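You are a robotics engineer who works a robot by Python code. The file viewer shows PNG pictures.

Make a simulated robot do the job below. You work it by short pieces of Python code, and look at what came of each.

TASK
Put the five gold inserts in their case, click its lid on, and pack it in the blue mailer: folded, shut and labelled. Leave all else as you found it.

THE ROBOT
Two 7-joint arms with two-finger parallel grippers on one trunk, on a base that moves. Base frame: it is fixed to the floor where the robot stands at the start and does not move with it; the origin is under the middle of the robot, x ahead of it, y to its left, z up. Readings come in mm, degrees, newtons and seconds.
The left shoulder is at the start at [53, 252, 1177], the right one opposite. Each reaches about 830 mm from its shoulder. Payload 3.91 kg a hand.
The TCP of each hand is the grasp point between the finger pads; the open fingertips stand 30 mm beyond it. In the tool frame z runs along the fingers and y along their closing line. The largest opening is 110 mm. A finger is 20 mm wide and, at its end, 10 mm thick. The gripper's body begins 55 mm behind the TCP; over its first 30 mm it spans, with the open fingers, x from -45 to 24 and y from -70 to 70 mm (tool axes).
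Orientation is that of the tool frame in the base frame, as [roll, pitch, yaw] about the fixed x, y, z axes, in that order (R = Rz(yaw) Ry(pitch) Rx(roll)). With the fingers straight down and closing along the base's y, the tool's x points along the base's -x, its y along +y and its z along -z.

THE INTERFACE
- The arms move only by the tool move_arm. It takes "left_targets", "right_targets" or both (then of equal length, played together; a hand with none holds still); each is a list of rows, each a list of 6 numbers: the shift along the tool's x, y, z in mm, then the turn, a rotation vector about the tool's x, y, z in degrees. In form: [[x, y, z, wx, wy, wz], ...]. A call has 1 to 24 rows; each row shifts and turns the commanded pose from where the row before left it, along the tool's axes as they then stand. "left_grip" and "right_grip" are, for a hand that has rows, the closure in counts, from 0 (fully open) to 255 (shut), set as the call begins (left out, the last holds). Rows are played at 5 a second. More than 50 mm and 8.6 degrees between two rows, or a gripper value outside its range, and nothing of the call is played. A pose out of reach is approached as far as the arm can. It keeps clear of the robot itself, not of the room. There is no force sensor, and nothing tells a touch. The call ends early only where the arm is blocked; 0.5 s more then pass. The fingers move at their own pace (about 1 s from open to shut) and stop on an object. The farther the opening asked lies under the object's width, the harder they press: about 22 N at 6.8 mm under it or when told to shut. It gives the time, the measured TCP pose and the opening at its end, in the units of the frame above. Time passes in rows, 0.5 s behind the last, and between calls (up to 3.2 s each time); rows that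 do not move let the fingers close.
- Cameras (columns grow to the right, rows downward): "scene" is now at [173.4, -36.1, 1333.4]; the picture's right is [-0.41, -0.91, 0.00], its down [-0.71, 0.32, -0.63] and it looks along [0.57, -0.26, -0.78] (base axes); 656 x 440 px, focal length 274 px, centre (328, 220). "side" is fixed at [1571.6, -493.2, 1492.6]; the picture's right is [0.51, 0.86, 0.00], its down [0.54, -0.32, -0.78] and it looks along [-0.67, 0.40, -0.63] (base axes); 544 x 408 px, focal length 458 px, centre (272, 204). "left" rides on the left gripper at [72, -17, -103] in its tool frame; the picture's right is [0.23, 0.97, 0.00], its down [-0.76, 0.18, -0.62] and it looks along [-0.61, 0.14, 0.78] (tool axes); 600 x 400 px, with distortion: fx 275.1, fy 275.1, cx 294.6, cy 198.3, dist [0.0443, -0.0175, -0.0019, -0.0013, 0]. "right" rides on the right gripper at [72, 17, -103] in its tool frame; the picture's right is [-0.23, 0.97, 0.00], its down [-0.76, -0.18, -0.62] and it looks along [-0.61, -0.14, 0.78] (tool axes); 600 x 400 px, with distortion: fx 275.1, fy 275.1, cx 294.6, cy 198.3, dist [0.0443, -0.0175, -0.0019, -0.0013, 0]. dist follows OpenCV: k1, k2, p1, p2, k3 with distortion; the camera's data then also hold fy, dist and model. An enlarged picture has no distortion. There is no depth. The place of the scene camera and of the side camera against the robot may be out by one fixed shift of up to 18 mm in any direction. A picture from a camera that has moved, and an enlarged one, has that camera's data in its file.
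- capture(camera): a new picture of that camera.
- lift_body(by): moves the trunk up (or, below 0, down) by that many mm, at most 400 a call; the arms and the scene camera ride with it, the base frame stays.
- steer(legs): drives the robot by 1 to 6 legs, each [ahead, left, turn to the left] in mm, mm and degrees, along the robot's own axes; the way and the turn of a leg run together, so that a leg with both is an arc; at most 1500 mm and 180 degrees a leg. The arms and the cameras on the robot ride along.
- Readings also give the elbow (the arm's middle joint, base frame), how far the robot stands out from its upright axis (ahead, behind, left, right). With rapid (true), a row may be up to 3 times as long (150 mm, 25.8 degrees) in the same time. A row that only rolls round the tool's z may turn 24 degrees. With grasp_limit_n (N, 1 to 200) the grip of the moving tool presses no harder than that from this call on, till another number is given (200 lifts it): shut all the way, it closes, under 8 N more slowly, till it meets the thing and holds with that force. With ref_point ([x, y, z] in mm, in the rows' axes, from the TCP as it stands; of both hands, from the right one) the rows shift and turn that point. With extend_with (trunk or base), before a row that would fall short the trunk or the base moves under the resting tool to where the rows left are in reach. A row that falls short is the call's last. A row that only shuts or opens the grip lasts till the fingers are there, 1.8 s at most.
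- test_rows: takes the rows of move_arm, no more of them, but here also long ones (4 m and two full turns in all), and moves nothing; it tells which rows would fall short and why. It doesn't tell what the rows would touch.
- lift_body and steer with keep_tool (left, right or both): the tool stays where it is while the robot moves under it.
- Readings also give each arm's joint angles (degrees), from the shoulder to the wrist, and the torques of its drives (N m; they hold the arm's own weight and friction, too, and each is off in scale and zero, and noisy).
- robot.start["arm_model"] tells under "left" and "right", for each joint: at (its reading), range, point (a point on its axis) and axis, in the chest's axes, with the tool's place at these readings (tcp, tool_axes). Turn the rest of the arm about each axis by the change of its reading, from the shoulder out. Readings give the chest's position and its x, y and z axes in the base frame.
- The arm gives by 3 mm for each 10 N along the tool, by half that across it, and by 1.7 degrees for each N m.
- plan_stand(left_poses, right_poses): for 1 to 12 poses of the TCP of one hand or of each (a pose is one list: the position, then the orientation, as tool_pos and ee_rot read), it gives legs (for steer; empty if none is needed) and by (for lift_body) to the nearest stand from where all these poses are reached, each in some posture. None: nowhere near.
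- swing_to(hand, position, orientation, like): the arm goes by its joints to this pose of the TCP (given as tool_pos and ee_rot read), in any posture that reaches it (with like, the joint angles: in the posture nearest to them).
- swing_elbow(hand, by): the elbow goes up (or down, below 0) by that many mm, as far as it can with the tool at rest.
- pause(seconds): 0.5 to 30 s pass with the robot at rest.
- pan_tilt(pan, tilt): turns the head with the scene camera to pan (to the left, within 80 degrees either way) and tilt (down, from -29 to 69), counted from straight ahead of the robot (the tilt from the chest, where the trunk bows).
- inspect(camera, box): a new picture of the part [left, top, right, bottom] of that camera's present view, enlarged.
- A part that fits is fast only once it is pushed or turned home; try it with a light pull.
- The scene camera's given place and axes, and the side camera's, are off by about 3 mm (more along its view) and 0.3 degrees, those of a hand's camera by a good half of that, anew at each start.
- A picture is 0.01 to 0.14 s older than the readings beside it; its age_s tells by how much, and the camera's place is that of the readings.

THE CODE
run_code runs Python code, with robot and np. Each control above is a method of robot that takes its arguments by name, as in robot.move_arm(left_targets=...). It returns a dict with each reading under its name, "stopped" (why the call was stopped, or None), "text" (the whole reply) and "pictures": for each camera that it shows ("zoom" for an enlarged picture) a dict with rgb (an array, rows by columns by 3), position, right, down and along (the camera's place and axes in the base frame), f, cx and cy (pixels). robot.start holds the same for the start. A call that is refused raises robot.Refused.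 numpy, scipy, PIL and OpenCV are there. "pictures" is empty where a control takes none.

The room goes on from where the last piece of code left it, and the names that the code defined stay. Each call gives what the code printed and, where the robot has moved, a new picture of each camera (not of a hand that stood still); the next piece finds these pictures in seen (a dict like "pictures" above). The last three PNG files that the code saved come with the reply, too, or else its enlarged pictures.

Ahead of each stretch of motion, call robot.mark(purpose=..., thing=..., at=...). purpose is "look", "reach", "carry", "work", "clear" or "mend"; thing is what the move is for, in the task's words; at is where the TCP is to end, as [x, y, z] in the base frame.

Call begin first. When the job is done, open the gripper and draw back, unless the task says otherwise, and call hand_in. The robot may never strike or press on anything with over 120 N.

Request:
begin()

```text
The code runs in /workdir/runs/start0.
time_s: 0.0
left_tool_pos: [529.5, 35.0, 934.2]
left_ee_rot: [-180.0, 0.0, -180.0]
left_finger_gap: 110.1
left_joint angles: [126.5, 8.8, -120.2, 80.7, 109.7, -65.6, 64.0]
left_joint torques: [19.8, 0.9, 7.28, -2.98, 0.08, 0.0, 0.01]
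left_elbow: [380.3, 276.5, 1240.7]
right_tool_pos: [476.8, -379.3, 957.1]
right_ee_rot: [-179.9, 0.1, 180.0]
right_finger_gap: 110.0
right_joint angles: [-27.7, 128.2, 29.1, 103.6, 109.1, -59.4, 33.7]
right_joint torques: [14.01, 5.01, 7.02, -2.29, -0.01, 0.12, 0.07]
right_elbow: [237.8, -504.8, 1294.0]
trunk travel left (down, up): [-436.0, 78.0]
robot x, y, heading: [1.9, 0.6, -0.1]
stands out: [579.0, 280.0, 353.0, 585.0]
chest position: [34.7, 0.3, 1183.8]
chest axes: [[0.9231, 0.0, -0.3846], [0.0, 1.0, 0.0], [0.3846, 0.0, 0.9231]]
head pan, tilt: [-24.5, 51.2]
at 0 s; pictures: scene, right, left, side
```

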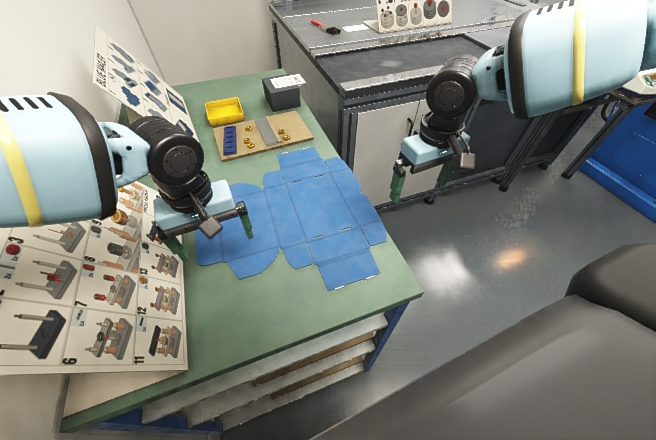

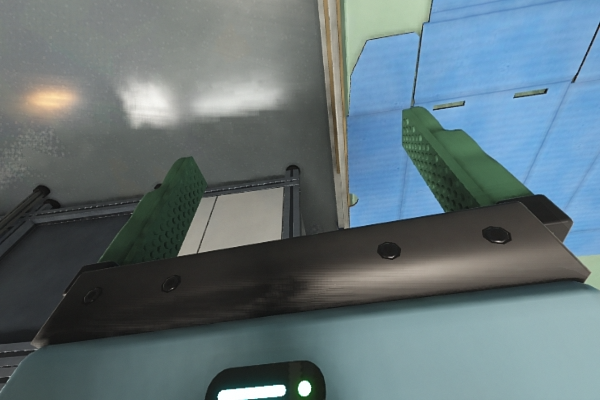

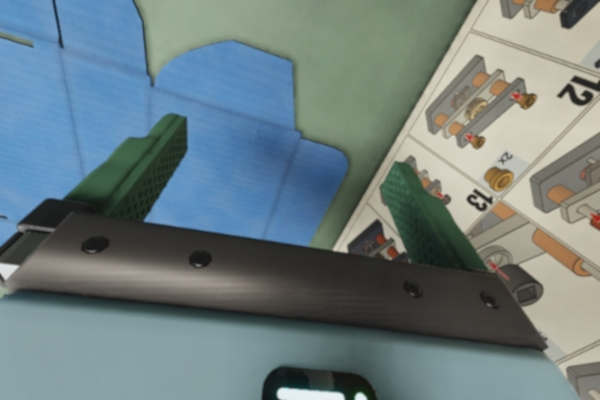

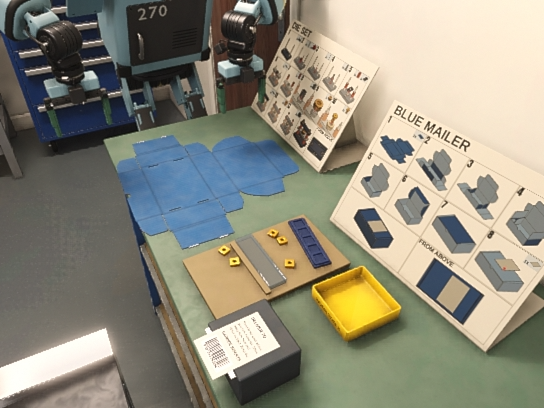

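```python
import cv2, json
from PIL import Image
print(robot.start.keys())
print(robot.start['arm_model'])
r=robot.inspect(camera='side', box=[325,90,544,360])
r=robot.inspect(camera='side', box=[170,200,410,408])
r=robot.inspect(camera='side', box=[105,120,315,260])
print(r.keys()); print(r['text'])
```

```text
dict_keys(['stopped', 'text', 'time_s', 'left_tool_pos', 'left_ee_rot', 'left_finger_gap', 'left_joint angles', 'left_joint torques', 'left_elbow', 'right_tool_pos', 'right_ee_rot', 'right_finger_gap', 'right_joint angles', 'right_joint torques', 'right_elbow', 'trunk travel left (down, up)', 'robot x, y, heading', 'stands out', 'chest position', 'chest axes', 'head pan, tilt', 'pictures', 'arm_model'])
{'left': {'at': [126.45, 8.8, -120.2, 80.73, 109.68, -65.62, 63.95], 'range': [[-66.0, 170.0], [-23.0, 147.0], [-147.0, 147.0], [2.0, 144.0], [-164.0, 164.0], [-115.0, 115.0], [-172.0, 172.0]], 'point': [[20.0, 182.0, 0.0], [20.0, 252.0, 0.0], [99.4, 267.3, 58.6], [296.7, 277.3, 185.6], [370.2, 205.5, 182.3], [480.5, 34.6, 134.8], [501.6, 34.6, 84.0]], 'axis': [[0.0, -1.0, 0.0], [-0.5942, 0.0, 0.8043], [-0.7949, -0.153, -0.5872], [0.4516, 0.4971, -0.7409], [-0.5279, 0.8183, 0.2272], [-0.8293, -0.4391, -0.3455], [-0.3846, 0.0, 0.9231]], 'slides': [False, False, False, False, False, False, False], 'tcp': [553.5, 34.6, -40.6], 'tool_axes': [[-0.9231, 0.0, -0.3846], [0.0, 1.0, 0.0], [0.3846, 0.0, -0.9231]]}, 'right': {'at': [-27.69, 128.16, 29.14, 103.59, 109.13, -59.4, 33.68], 'range': [[-66.0, 170.0], [-23.0, 147.0], [-147.0, 147.0], [2.0, 144.0], [-164.0, 164.0], [-115.0, 115.0], [-172.0, 172.0]], 'point': [[20.0, -182.0, 0.0], [20.0, -252.0, 0.0], [48.7, -330.5, 54.6], [144.1, -504.6, 180.1], [243.4, -478.5, 176.5], [422.5, -378.9, 136.1], [443.7, -378.9, 85.4]],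 'axis': [[0.0, -1.0, 0.0], [-0.8855, 0.0, 0.4647], [0.2871, -0.7863, 0.5471], [-0.112, 0.5397, 0.8344], [0.8572, 0.4772, -0.1936], [0.5116, -0.8321, 0.2142], [0.3856, -0.0004, -0.9226]], 'slides': [False, False, False, False, False, False, False], 'tcp': [495.8, -378.9, -39.2], 'tool_axes': [[-0.9226, 0.0, -0.3856], [0.0001, 1.0, -0.0004], [0.3856, -0.0004, -0.9226]]}}
dict_keys(['stopped', 'text', '2.59 times; it has an f, cx and cy of its own', 'pictures'])
2.59 times; it has an f, cx and cy of its own
at 0 s; pictures: 002_zoom.png, 003_zoom.png, 004_zoom.png
```

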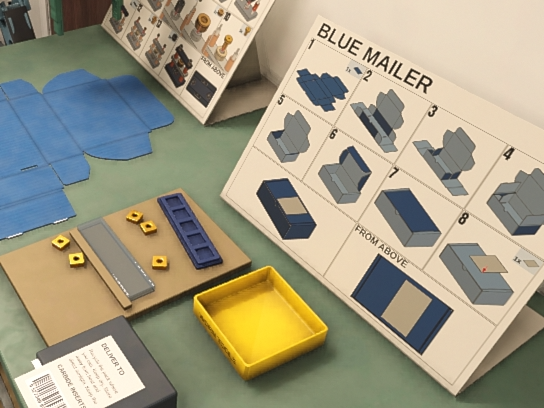

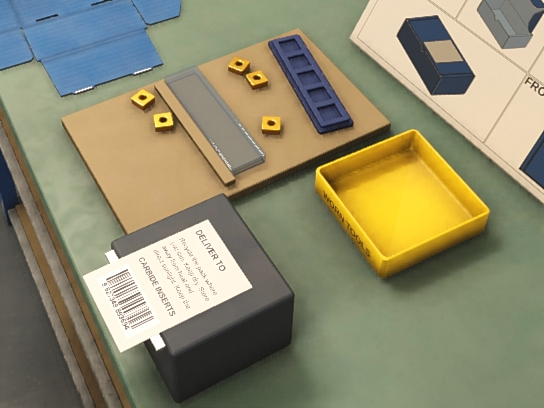

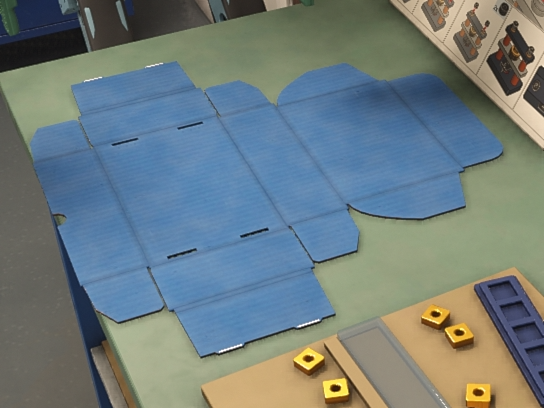

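```python
def zoom(cam, box, name=None, scale=1):
    r=robot.inspect(camera=cam, box=box)
    p=r['pictures']['zoom']
    if name:
        im=Image.fromarray(p['rgb'])
        if scale!=1: im=im.resize((int(im.width*scale),int(im.height*scale)),Image.LANCZOS)
        im.save(name)
    return p
zoom('side',[365,110,465,185],'a.png',2)
zoom('side',[444,145,544,250],'b.png',2)
zoom('side',[345,155,445,255],'c.png',2)
print({k:v for k,v in robot.start['pictures']['side'].items() if k!='rgb'})
print({k:v for k,v in robot.start['pictures']['left'].items() if k!='rgb'})
```

```text
{'position': array([1571.6, -493.2, 1492.6]), 'right': array([0.5148, 0.8573, 0.    ]), 'down': array([ 0.5387, -0.3234, -0.778 ]), 'along': array([-0.667 ,  0.4005, -0.6283]), 'f': 457.9, 'cx': 272.0, 'cy': 204.0, 'age_s': 0.032}
{'position': array([ 456.8,   16.9, 1035.6]), 'right': array([-0.2273,  0.9739,  0.0016]), 'down': array([0.7613, 0.1767, 0.6239]), 'along': array([ 0.6073,  0.1431, -0.7814]), 'f': 275.1, 'cx': 294.6, 'cy': 198.3, 'fy': 275.1, 'dist': array([ 0.0443, -0.0175, -0.0019, -0.0013,  0.    ]), 'model': 'radial', 'age_s': 0.032}
at 0 s; pictures: a.png, b.png, c.png
```

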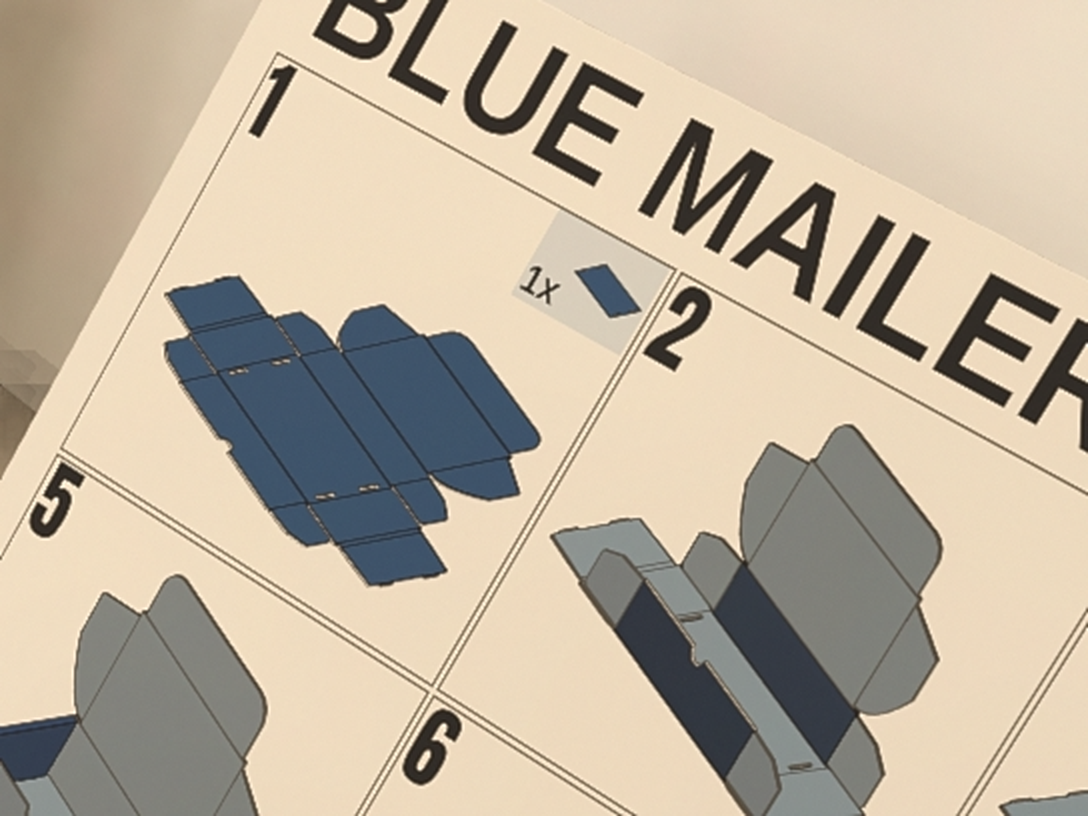

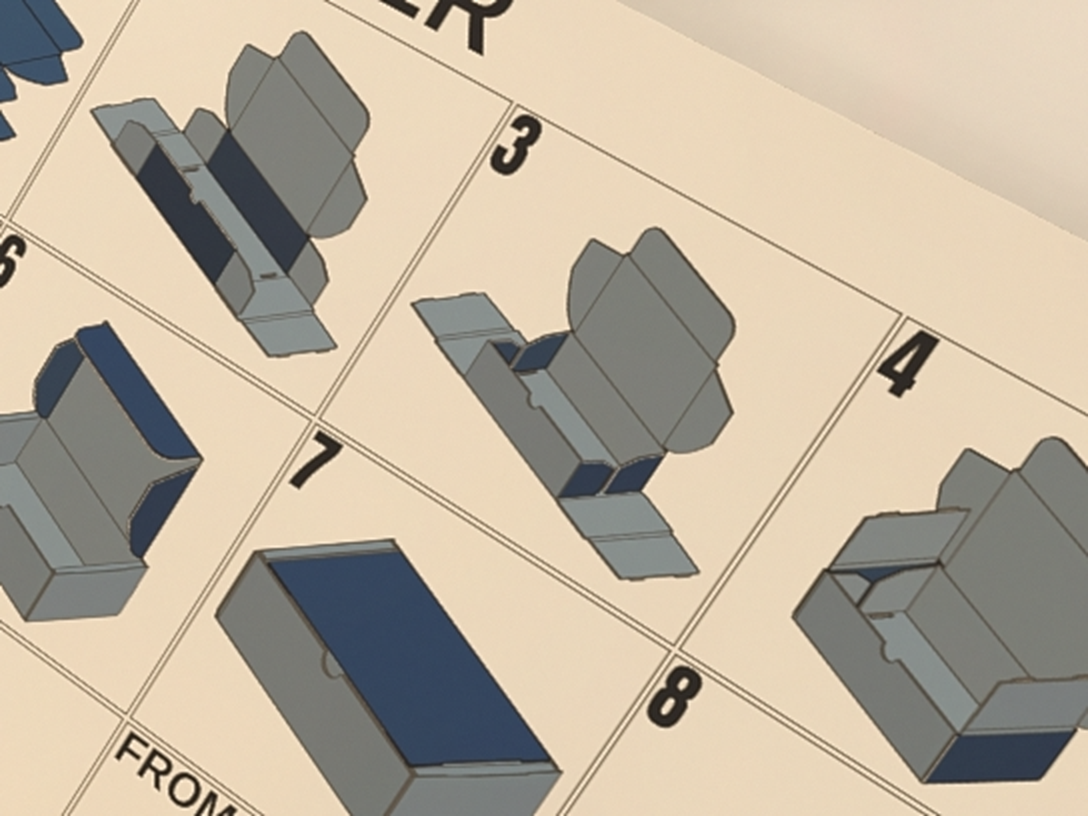

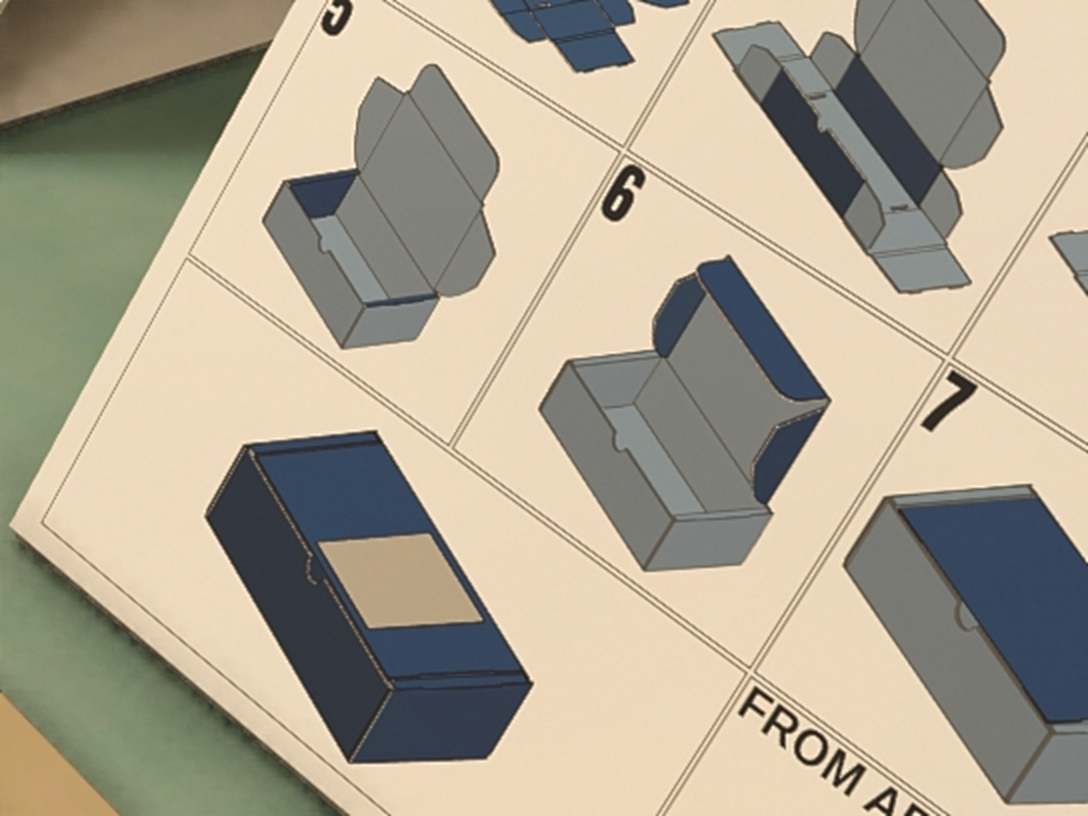

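```python
zoom('side',[410,225,544,325],'a.png',2)
zoom('side',[215,212,335,302],'b.png',2)
zoom('side',[185,290,315,400],'c.png',2)
```

```text
at 0 s; pictures: a.png, b.png, c.png
```

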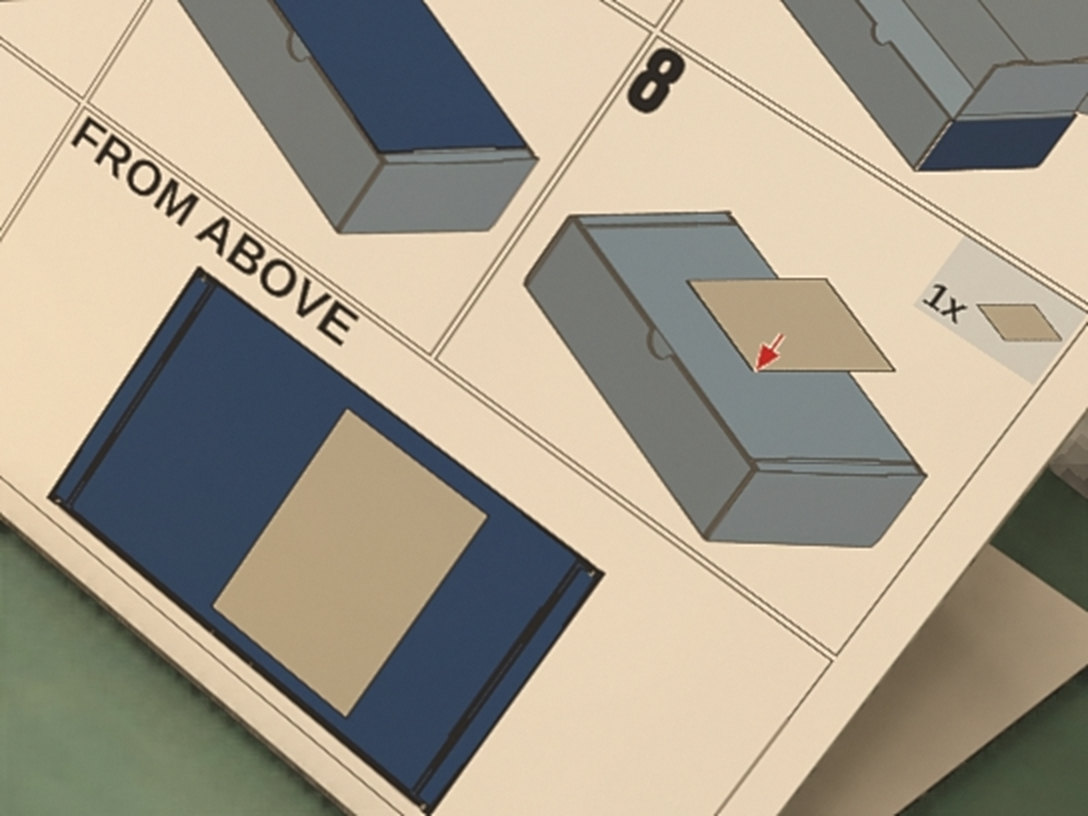

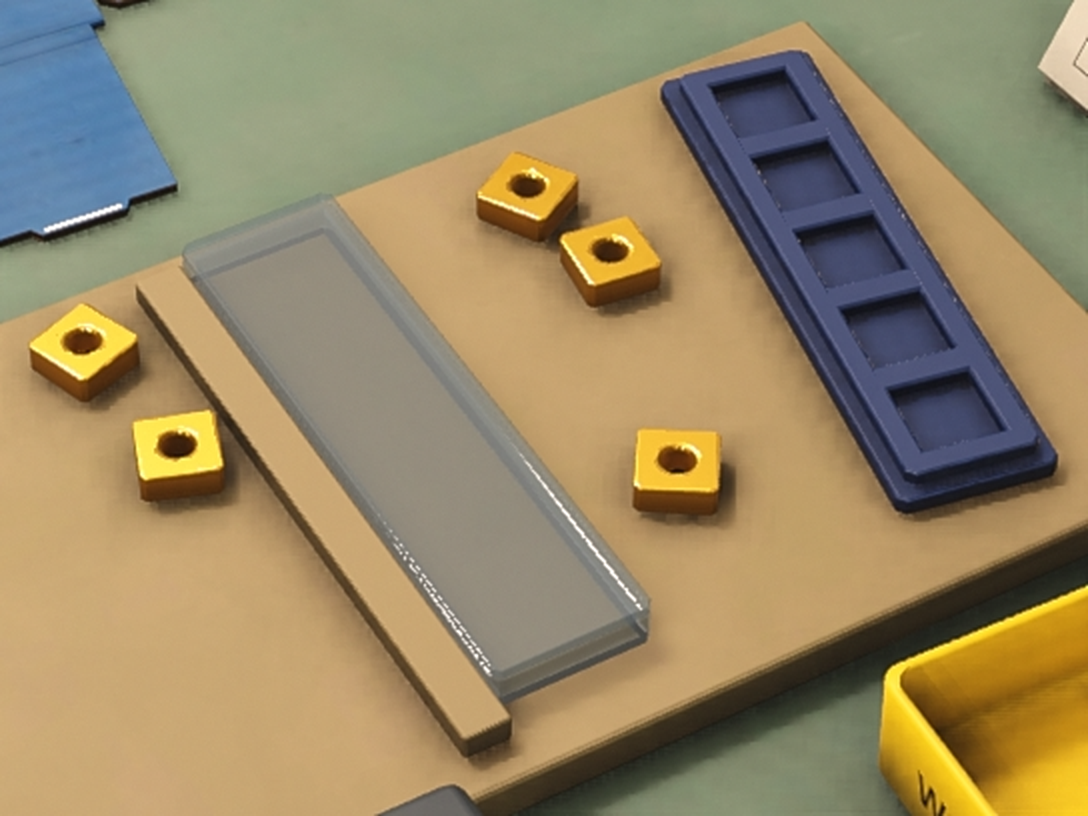

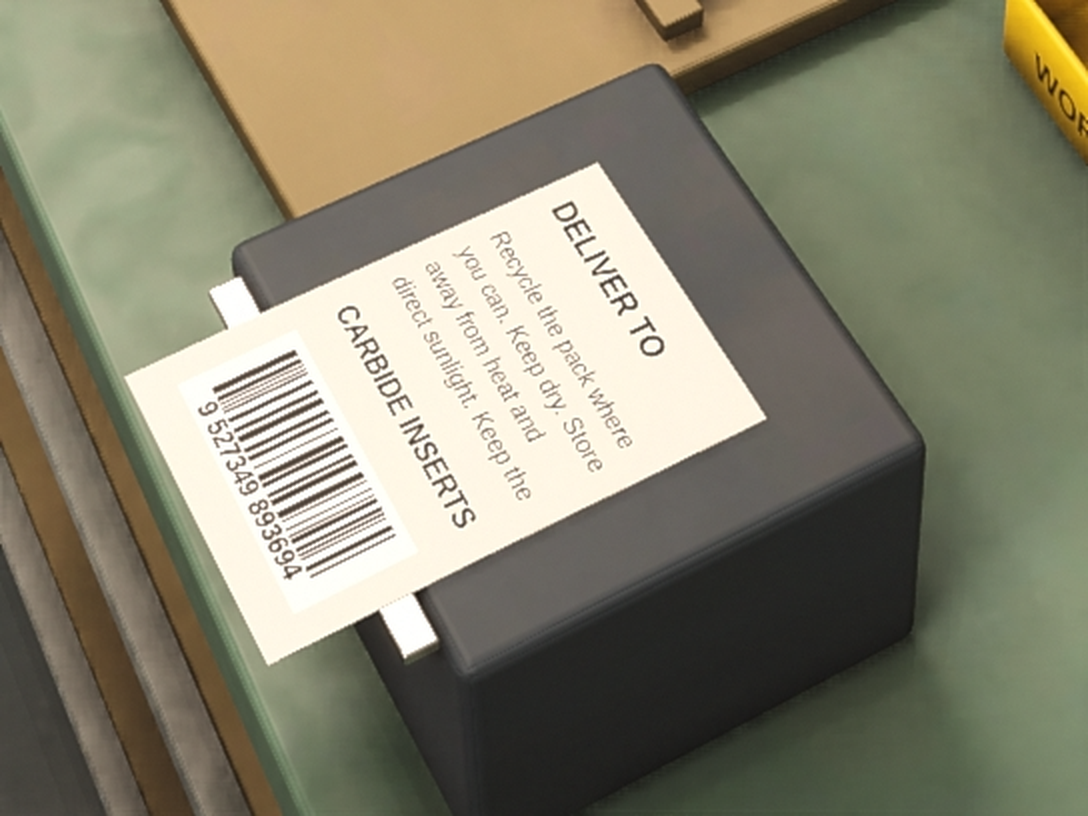

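```python
zoom('scene',[185,135,405,300],'a.png',2)
zoom('scene',[195,65,335,165],'b.png',2)
zoom('scene',[80,20,220,150],'c.png',2)
```

```text
at 0 s; pictures: a.png, b.png, c.png
```

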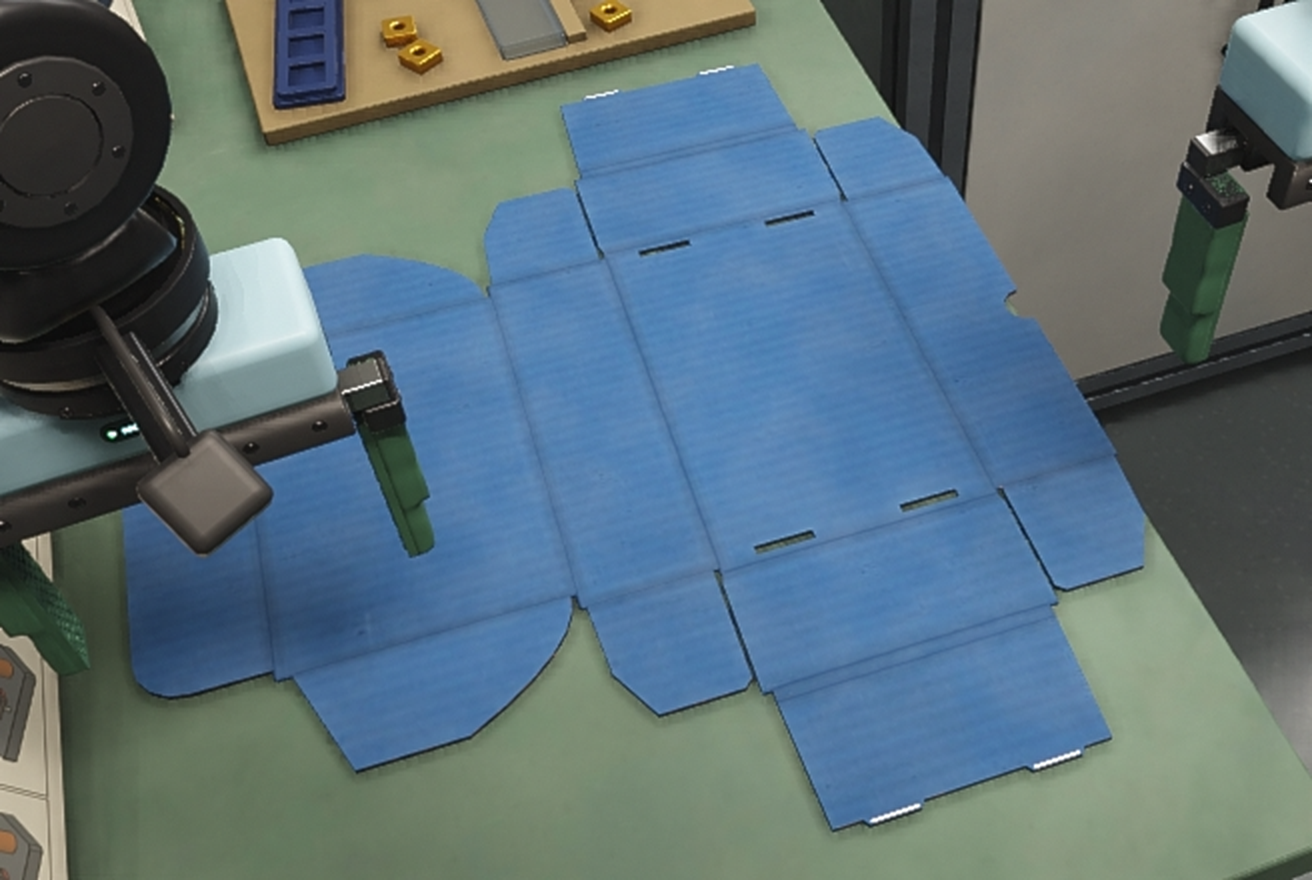

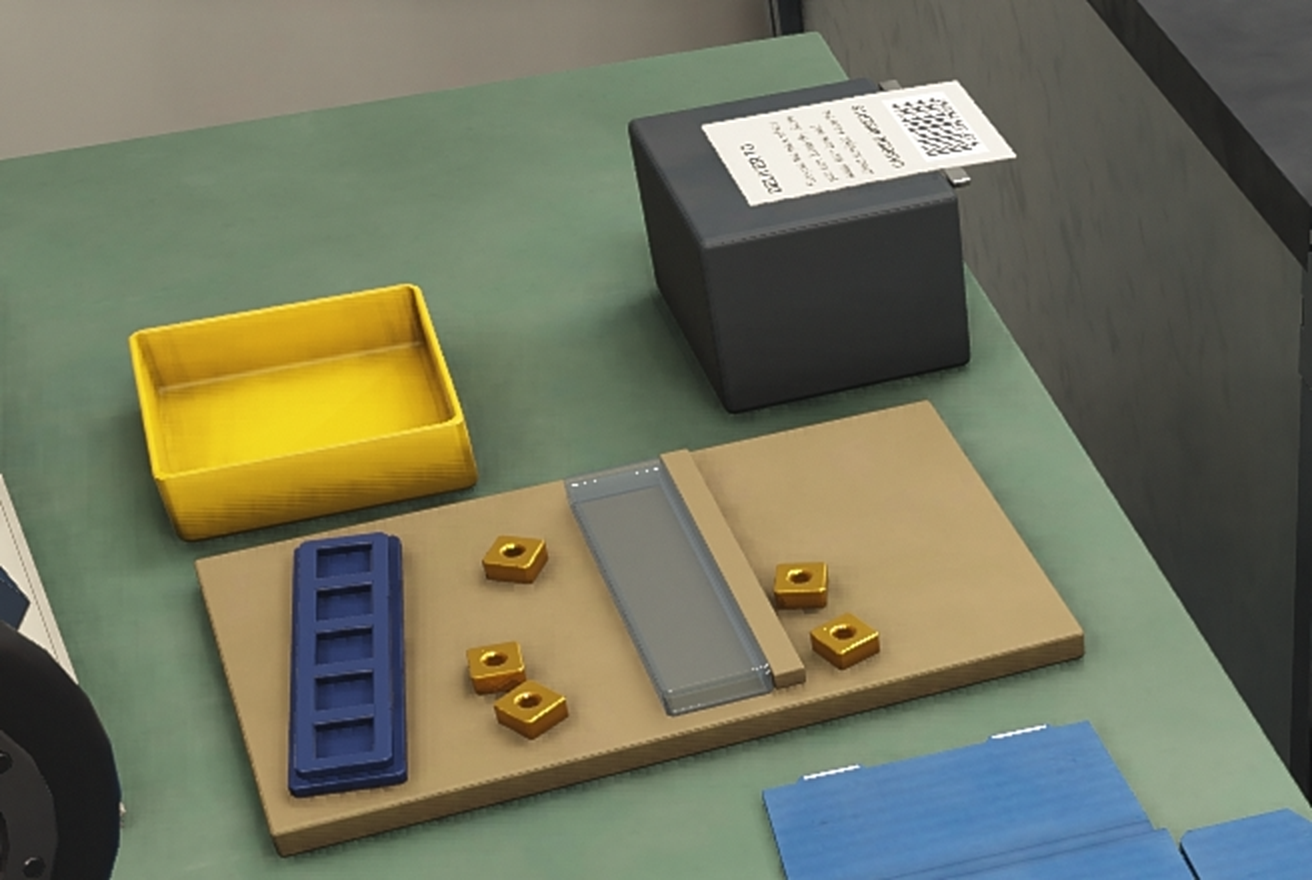

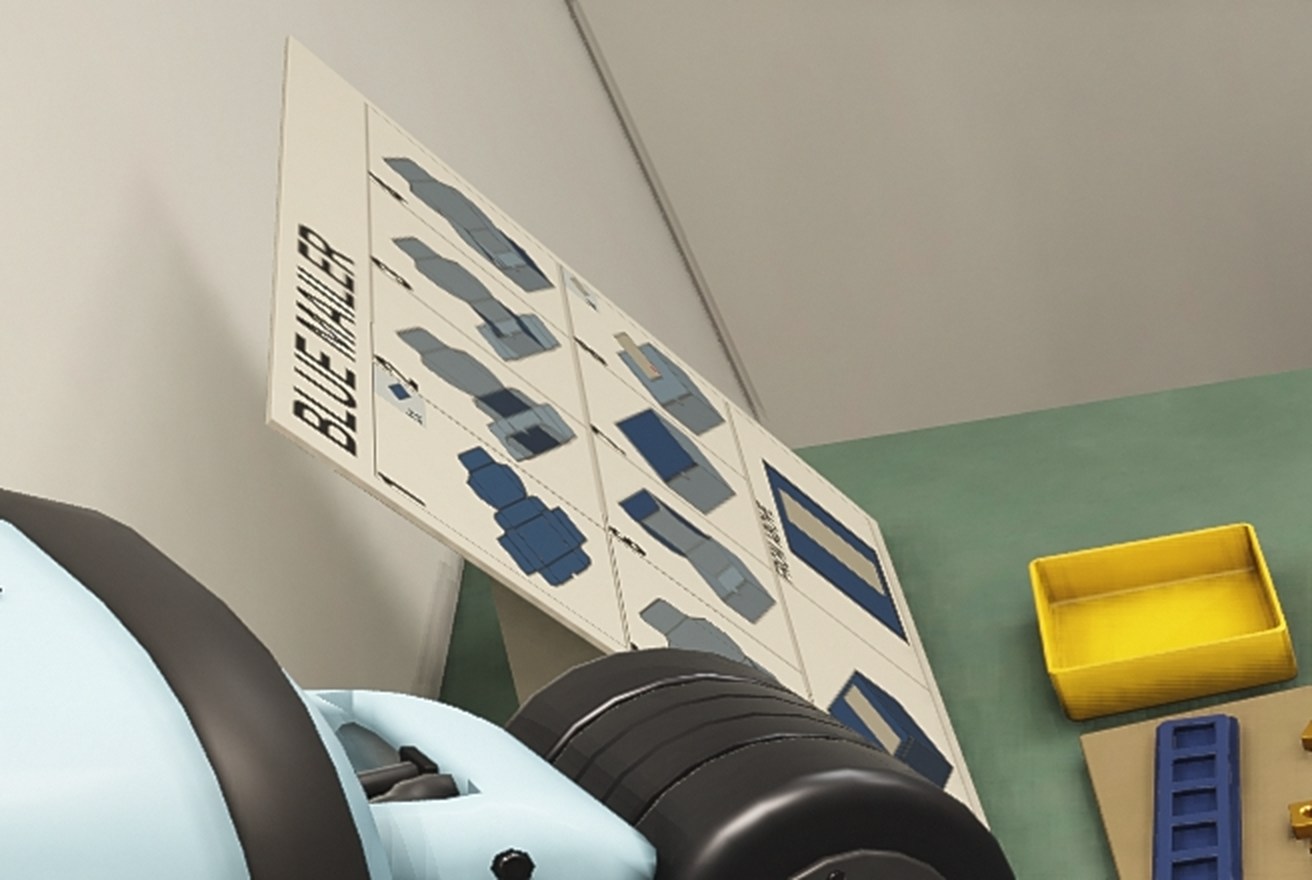

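```python
from scipy.spatial.transform import Rotation as Rot
np.set_printoptions(precision=1,suppress=True,linewidth=150)
def ray(p,u,v):
    f=p['f']
    if 'dist' in p and p['dist'] is not None:
        K=np.array([[f,0,p['cx']],[0,p.get('fy',f),p['cy']],[0,0,1]])
        x,y=cv2.undistortPoints(np.array([[[u,v]]],float),K,np.array(p['dist']))[0,0]
    else:
        x,y=(u-p['cx'])/f,(v-p['cy'])/f
    d=np.array(p['along'])+x*np.array(p['right'])+y*np.array(p['down'])
    return np.array(p['position'],float),d/np.linalg.norm(d)
def onz(p,u,v,z):
    o,d=ray(p,u,v); return o+d*(z-o[2])/d[2]
def proj(p,X):
    X=np.atleast_2d(np.array(X,float))-np.array(p['position'])
    c=np.stack([X@p['right'],X@p['down'],X@p['along']],1)
    if 'dist' in p and p['dist'] is not None:
        K=np.array([[p['f'],0,p['cx']],[0,p.get('fy',p['f']),p['cy']],[0,0,1]])
        return cv2.projectPoints(c,np.zeros(3),np.zeros(3),K,np.array(p['dist']))[0][:,0]
    return np.stack([p['cx']+p['f']*c[:,0]/c[:,2],p['cy']+p['f']*c[:,1]/c[:,2]],1)
def tri(*obs):
    A=np.zeros((3,3));b=np.zeros(3);rs=[]
    for p,u,v in obs:
        o,d=ray(p,u,v);M=np.eye(3)-np.outer(d,d);A+=M;b+=M@o;rs.append((M,o))
    X=np.linalg.solve(A,b)
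    return X,[round(float(np.linalg.norm(M@(X-o))),1) for M,o in rs]
def scaled(p,s):
    q=dict(p); q['f']=p['f']*s; q['cx']=p['cx']*s; q['cy']=p['cy']*s
    if 'fy' in p: q['fy']=p['fy']*s
    q['rgb']=np.array(Image.fromarray(p['rgb']).resize((int(p['rgb'].shape[1]*s),int(p['rgb'].shape[0]*s)),Image.LANCZOS))
    return q
def Z(cam,box,name=None,s=2):
    p=scaled(robot.inspect(camera=cam,box=box)['pictures']['zoom'],s)
    if name: Image.fromarray(p['rgb']).save(name)
    return p
sc1=Z('scene',[185,135,405,300]); sc2=Z('scene',[195,65,335,165])
sd1=Z('side',[105,120,315,260],'a.png'); sd2=Z('side',[215,212,335,302]); sd3=Z('side',[185,290,315,400])
for n,p in [('sc1',sc1),('sd1',sd1)]: print({k:v for k,v in p.items() if k!='rgb'})
print('inserts')
for a,b in [((514,552),(677,458)),((496,659),(611,249)),((530,701),(527,184)),((802,576),(178,443)),((844,632),(83,341))]:
    print(tri((sc2,*a),(sd2,*b)))
print('label')
for a,b in [((702,125),(767,417)),((751,205),(598,163)),((1016,156),(125,376)),((958,81),(269,664))]:
    print(tri((sc2,*a),(sd3,*b)))
```

```text
{'position': array([ 173.4,  -36.1, 1333.4]), 'right': array([-0.4, -0.9,  0. ]), 'down': array([-0.7,  0.3, -0.6]), 'along': array([ 0.6, -0.3, -0.8]), 'f': 1461.8, 'cx': 832.0, 'cy': 453.4, 'age_s': 0.051}
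{'position': array([1571.6, -493.2, 1492.6]), 'right': array([0.5, 0.9, 0. ]), 'down': array([ 0.5, -0.3, -0.8]), 'along': array([-0.7,  0.4, -0.6]), 'f': 2372.2, 'cx': 865.2, 'cy': 480.6, 'age_s': 0.032}
inserts
(array([1029.6, -129.9,  810.8]), [3.9, 3.9])
(array([ 964.3, -106.7,  811.2]), [4.0, 4.0])
(array([ 934.3, -111.8,  811.1]), [3.8, 3.8])
(array([ 967.3, -224.3,  811.3]), [4.0, 4.0])
(array([ 926.6, -227.5,  811.1]), [3.5, 3.5])
label
(array([1217.9, -270.9,  866.8]), [4.3, 4.3])
(array([1141.6, -268.4,  866.5]), [4.0, 4.0])
(array([1137.2, -382.3,  865.6]), [3.7, 3.7])
(array([1213.5, -384.8,  865.4]), [4.2, 4.2])
at 0 s; pictures: a.png
```

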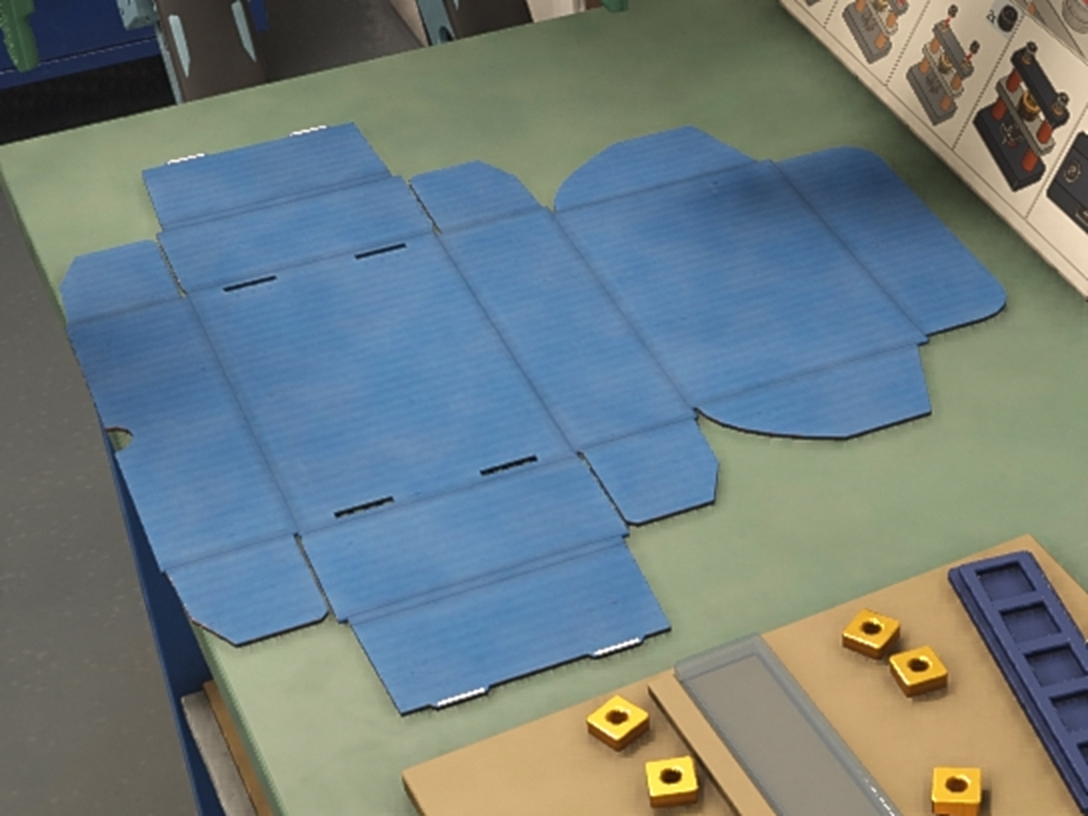

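```python
pts={'sideA_out1':((834,830),(354,123)),'sideA_out2':((1111,738),(143,170)),
'sideB_out1':((561,105),(669,629)),'sideB_out2':((758,65),(401,713)),
'baseA_back':((718,571),(436,229)),'baseA_front':((1001,489),(185,296)),
'baseB_back':((601,256),(581,453)),'baseB_front':((843,199),(297,535)),
'lidA_hinge':((575,597),(553,209)),'lidB_hinge':((488,294),(696,409)),
'lidflapA':((358,770),(694,126)),'earAback':((660,714),(478,160)),'earAfront':((1143,567),(76,256)),
'earBfront':((880,117),(236,644)),
'slotA1':((785,542),(381,251)),'slotA2':((929,501),(250,283)),'slotB1':((665,248),(509,465)),'slotB2':((790,218),(364,507))}
for k,(a,b) in pts.items():
    print(k,*tri((sc1,*a),(sd1,*b)))
hl=Z('left',[0,0,400,267],'b.png'); hr=Z('right',[300,0,600,230],'c.png')
```

```text
sideA_out1 [ 396.  -134.8  794.2] [3.3, 3.3]
sideA_out2 [ 384.7 -254.5  795.1] [2.7, 2.7]
sideB_out1 [ 873.5 -177.1  793.9] [3.2, 3.2]
sideB_out2 [ 860.8 -296.7  793.4] [3.3, 3.3]
baseA_back [ 527.5 -138.8  795.9] [2.8, 2.8]
baseA_front [ 516.3 -274.9  794.5] [3.3, 3.3]
baseB_back [ 742.2 -156.6  794.3] [3.5, 3.5]
baseB_front [ 729.3 -292.9  794.1] [2.9, 2.9]
lidA_hinge [541.4 -76.6 795.3] [3.2, 3.2]
lidB_hinge [740.  -94.  794.2] [3.7, 3.7]
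lidflapA [500.4  30.3 793.3] [4.5, 4.5]
earAback [472.1 -90.5 794.8] [3.2, 3.2]
earAfront [ 451.2 -311.8  795.1] [2.5, 2.5]
earBfront [ 784.8 -341.7  794.1] [3.3, 3.3]
slotA1 [ 530.4 -172.   794.8] [3.1, 3.1]
slotA2 [ 523.6 -241.7  795.1] [2.8, 2.8]
slotB1 [ 733.2 -189.7  794.7] [3.3, 3.3]
slotB2 [ 726.8 -259.7  794.7] [3.2, 3.2]
at 0 s; pictures: b.png, c.png
```

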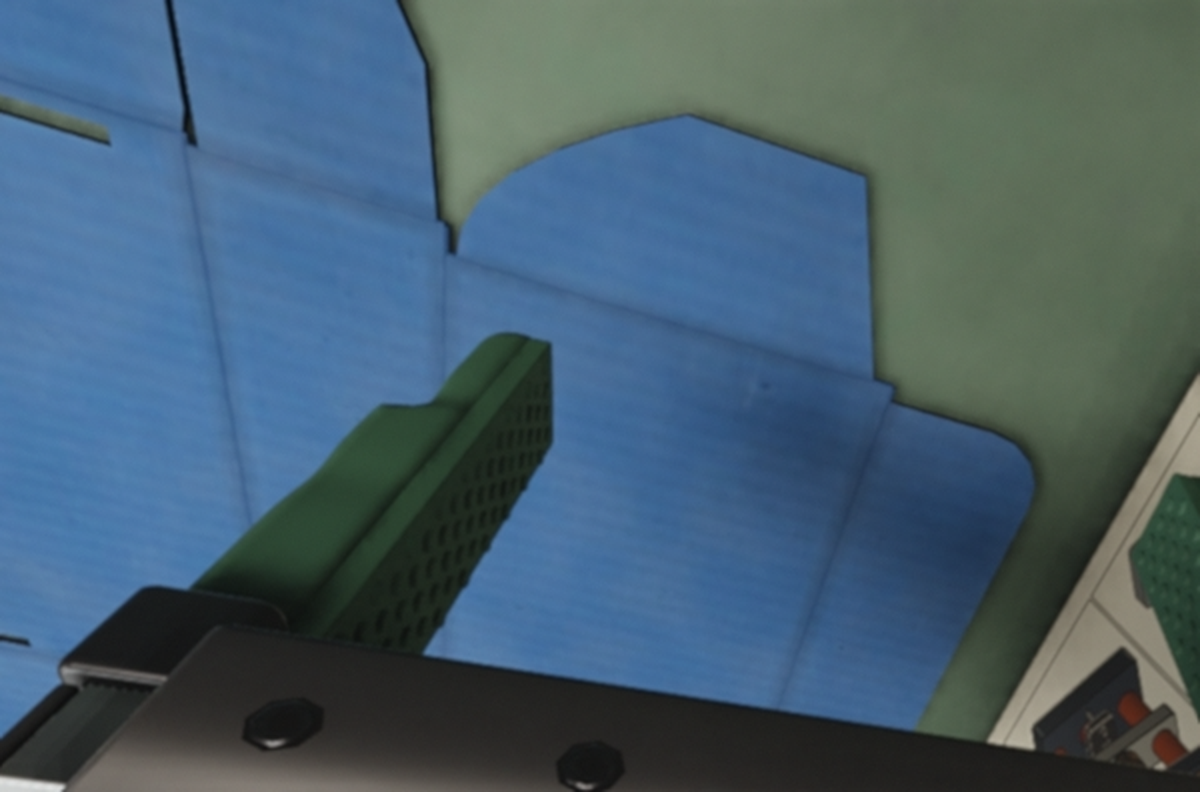

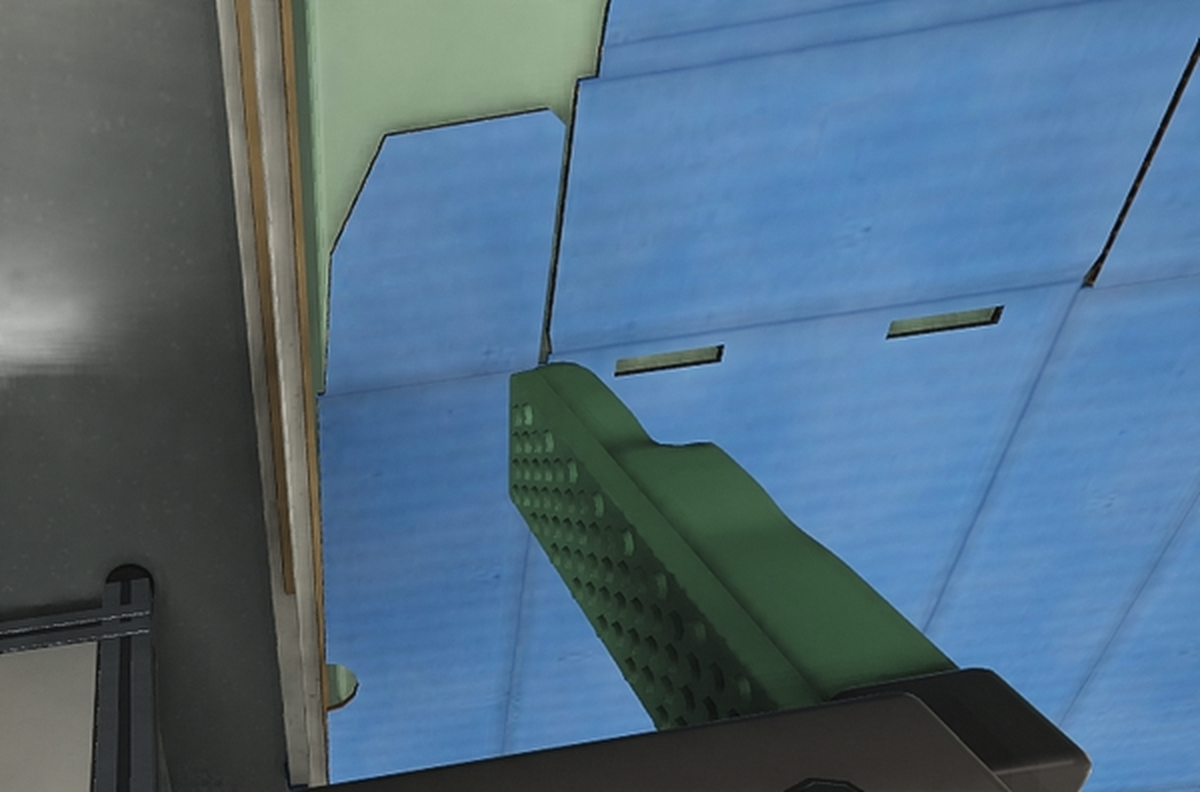

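```python
print(tri((hl,192,145),(hr,1088,286)))
print(tri((hl,110,144),(hr,998,322)))
for z in (780,785,790,795):
    print(z,onz(hl,192,145,z),onz(hr,1088,286,z),onz(hl,866,177,z),onz(hl,454,254,z),onz(hl,428,66,z),onz(hr,385,135,z),onz(hr,945,322,z),onz(hr,669,360,z))
hl2=Z('left',[0,0,150,100],'a.png'); hr2=Z('right',[450,10,600,110],'b.png')
sc0=Z('scene',[0,0,656,440],'c.png')
```

```text
(array([ 536.1, -138.1,  804.2]), [1.9, 1.9])
(array([ 540.7, -158. ,  804.2]), [1.7, 1.7])
780 [ 546.6 -155.   780. ] [ 546.2 -117.8  780. ] [512.3  28.2 780. ] [560.8 -86.9 780. ] [512.2 -89.7 780. ] [ 463.  -308.3  780. ] [ 548.  -154.3  780. ] [ 541.5 -230.7  780. ]
785 [ 544.9 -151.7  785. ] [ 543.7 -122.1  785. ] [511.2  28.  785. ] [558.7 -84.8 785. ] [511.1 -87.7 785. ] [ 462.  -309.3  785. ] [ 545.5 -157.9  785. ] [ 539.1 -233.   785. ]
790 [ 543.1 -148.3  790. ] [ 541.2 -126.4  790. ] [510.1  27.7 790. ] [556.7 -82.8 790. ] [510.1 -85.6 790. ] [ 460.9 -310.2  790. ] [ 542.9 -161.6  790. ] [ 536.6 -235.3  790. ]
795 [ 541.3 -145.   795. ] [ 538.7 -130.7  795. ] [509.   27.5 795. ] [554.7 -80.8 795. ] [509.  -83.5 795. ] [ 459.9 -311.1  795. ] [ 540.3 -165.2  795. ] [ 534.2 -237.6  795. ]
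at 0 s; pictures: a.png, b.png, c.png
```

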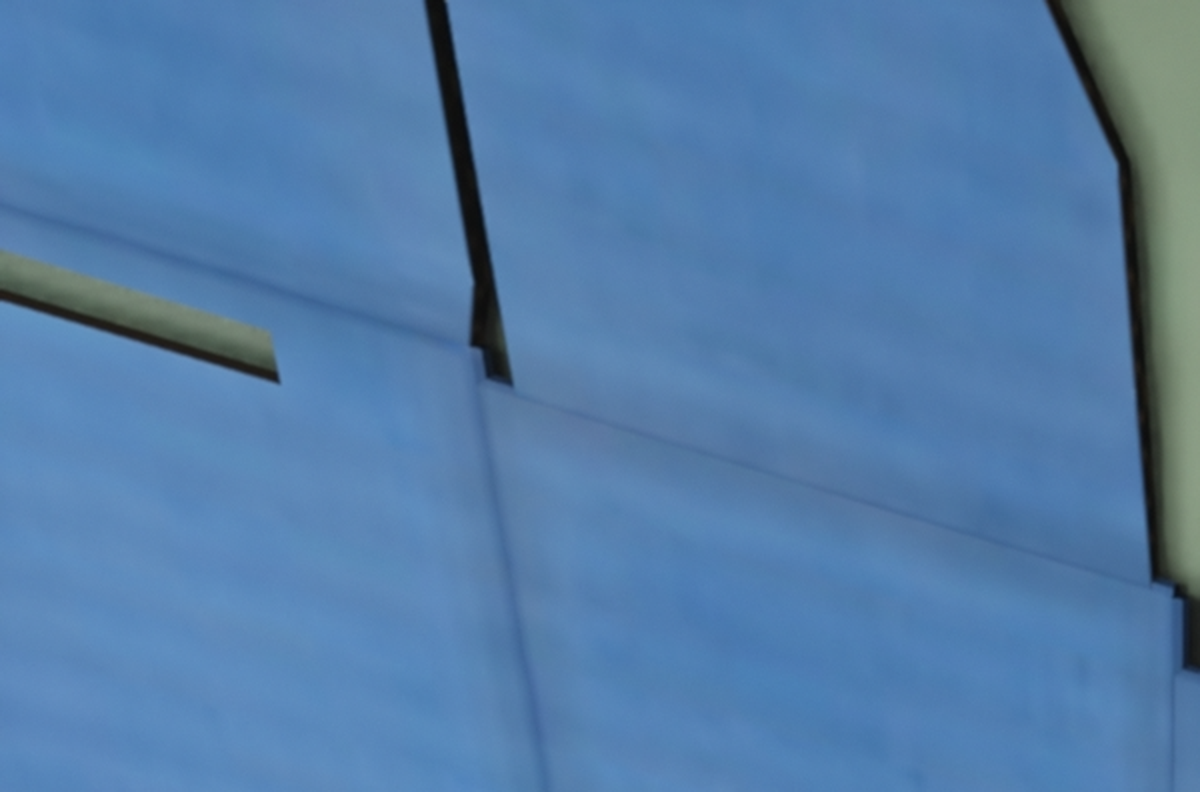

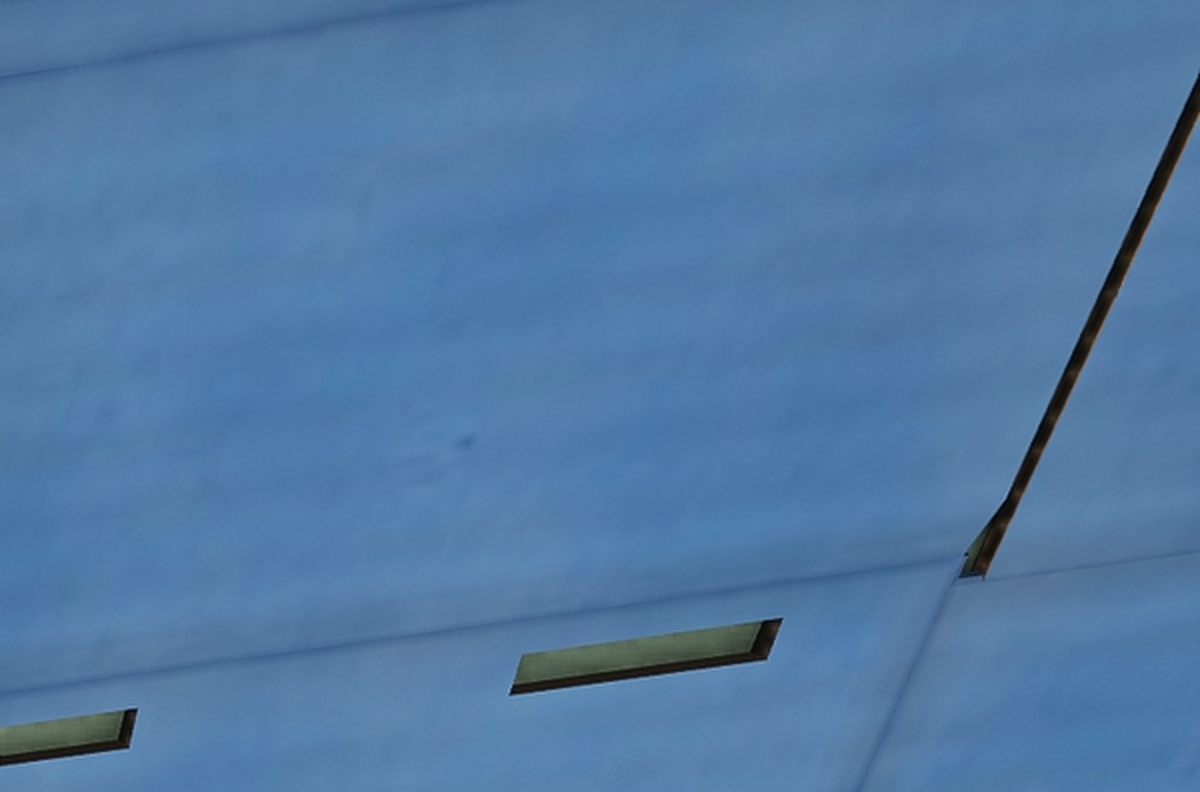

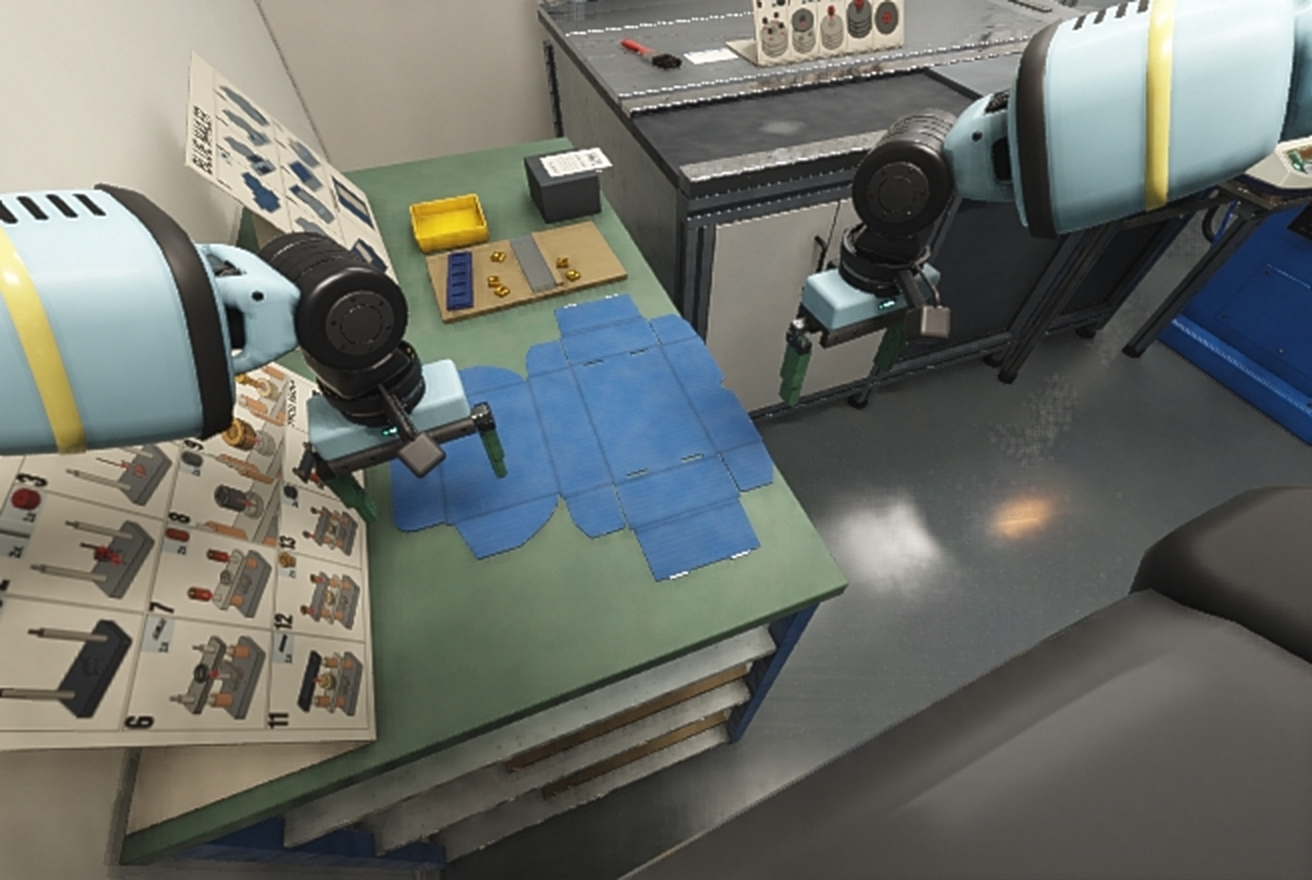

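```python
def shifted(p,d):
    q=dict(p); q['position']=np.array(p['position'])+np.array(d); return q
D=np.array([8,0,8.5])
s0=shifted(sc0,D)
for n,uv in [('near right corner',(847,586)),('far right corner',(563,137)),('near left',(125,834)),('far edge',(338,171)),('poster1 foot a',(376,740)),('poster1 foot b',(367,470)),('poster2 foot',(373,205)),('poster2 foot',(398,278))]:
    print(n,onz(s0,*uv,800))
for n,uv in [('cab foot',(858,405)),('cab foot2',(993,362)),('leg',(1007,381)),('leg',(1131,356)),('blue',(1160,336)),('blue',(1310,445)),('table leg',(735,742))]:
    print(n,onz(s0,*uv,0))
sd0=Z('side',[0,0,544,408],'a.png')
```

```text
near right corner [ 316.9 -317.1  800. ]
far right corner [1472.7 -391.2  800. ]
near left [384.9 340.3 800. ]
far edge [1511.2   89.7  800. ]
poster1 foot a [371.4 148.3 800. ]
poster1 foot b [680.7 122.2 800. ]
poster2 foot [1335.4   39.8  800. ]
poster2 foot [1070.1   30.5  800. ]
cab foot [ 1020.7 -1153.3     0. ]
cab foot2 [  990.1 -1717.6     0. ]
leg [  899.2 -1689.      0. ]
leg [  808.6 -2191.2     0. ]
blue [  838.3 -2387.4     0. ]
blue [  299.2 -2330.2     0. ]
table leg [ 323.9 -290.     0. ]
at 0 s; pictures: a.png
```

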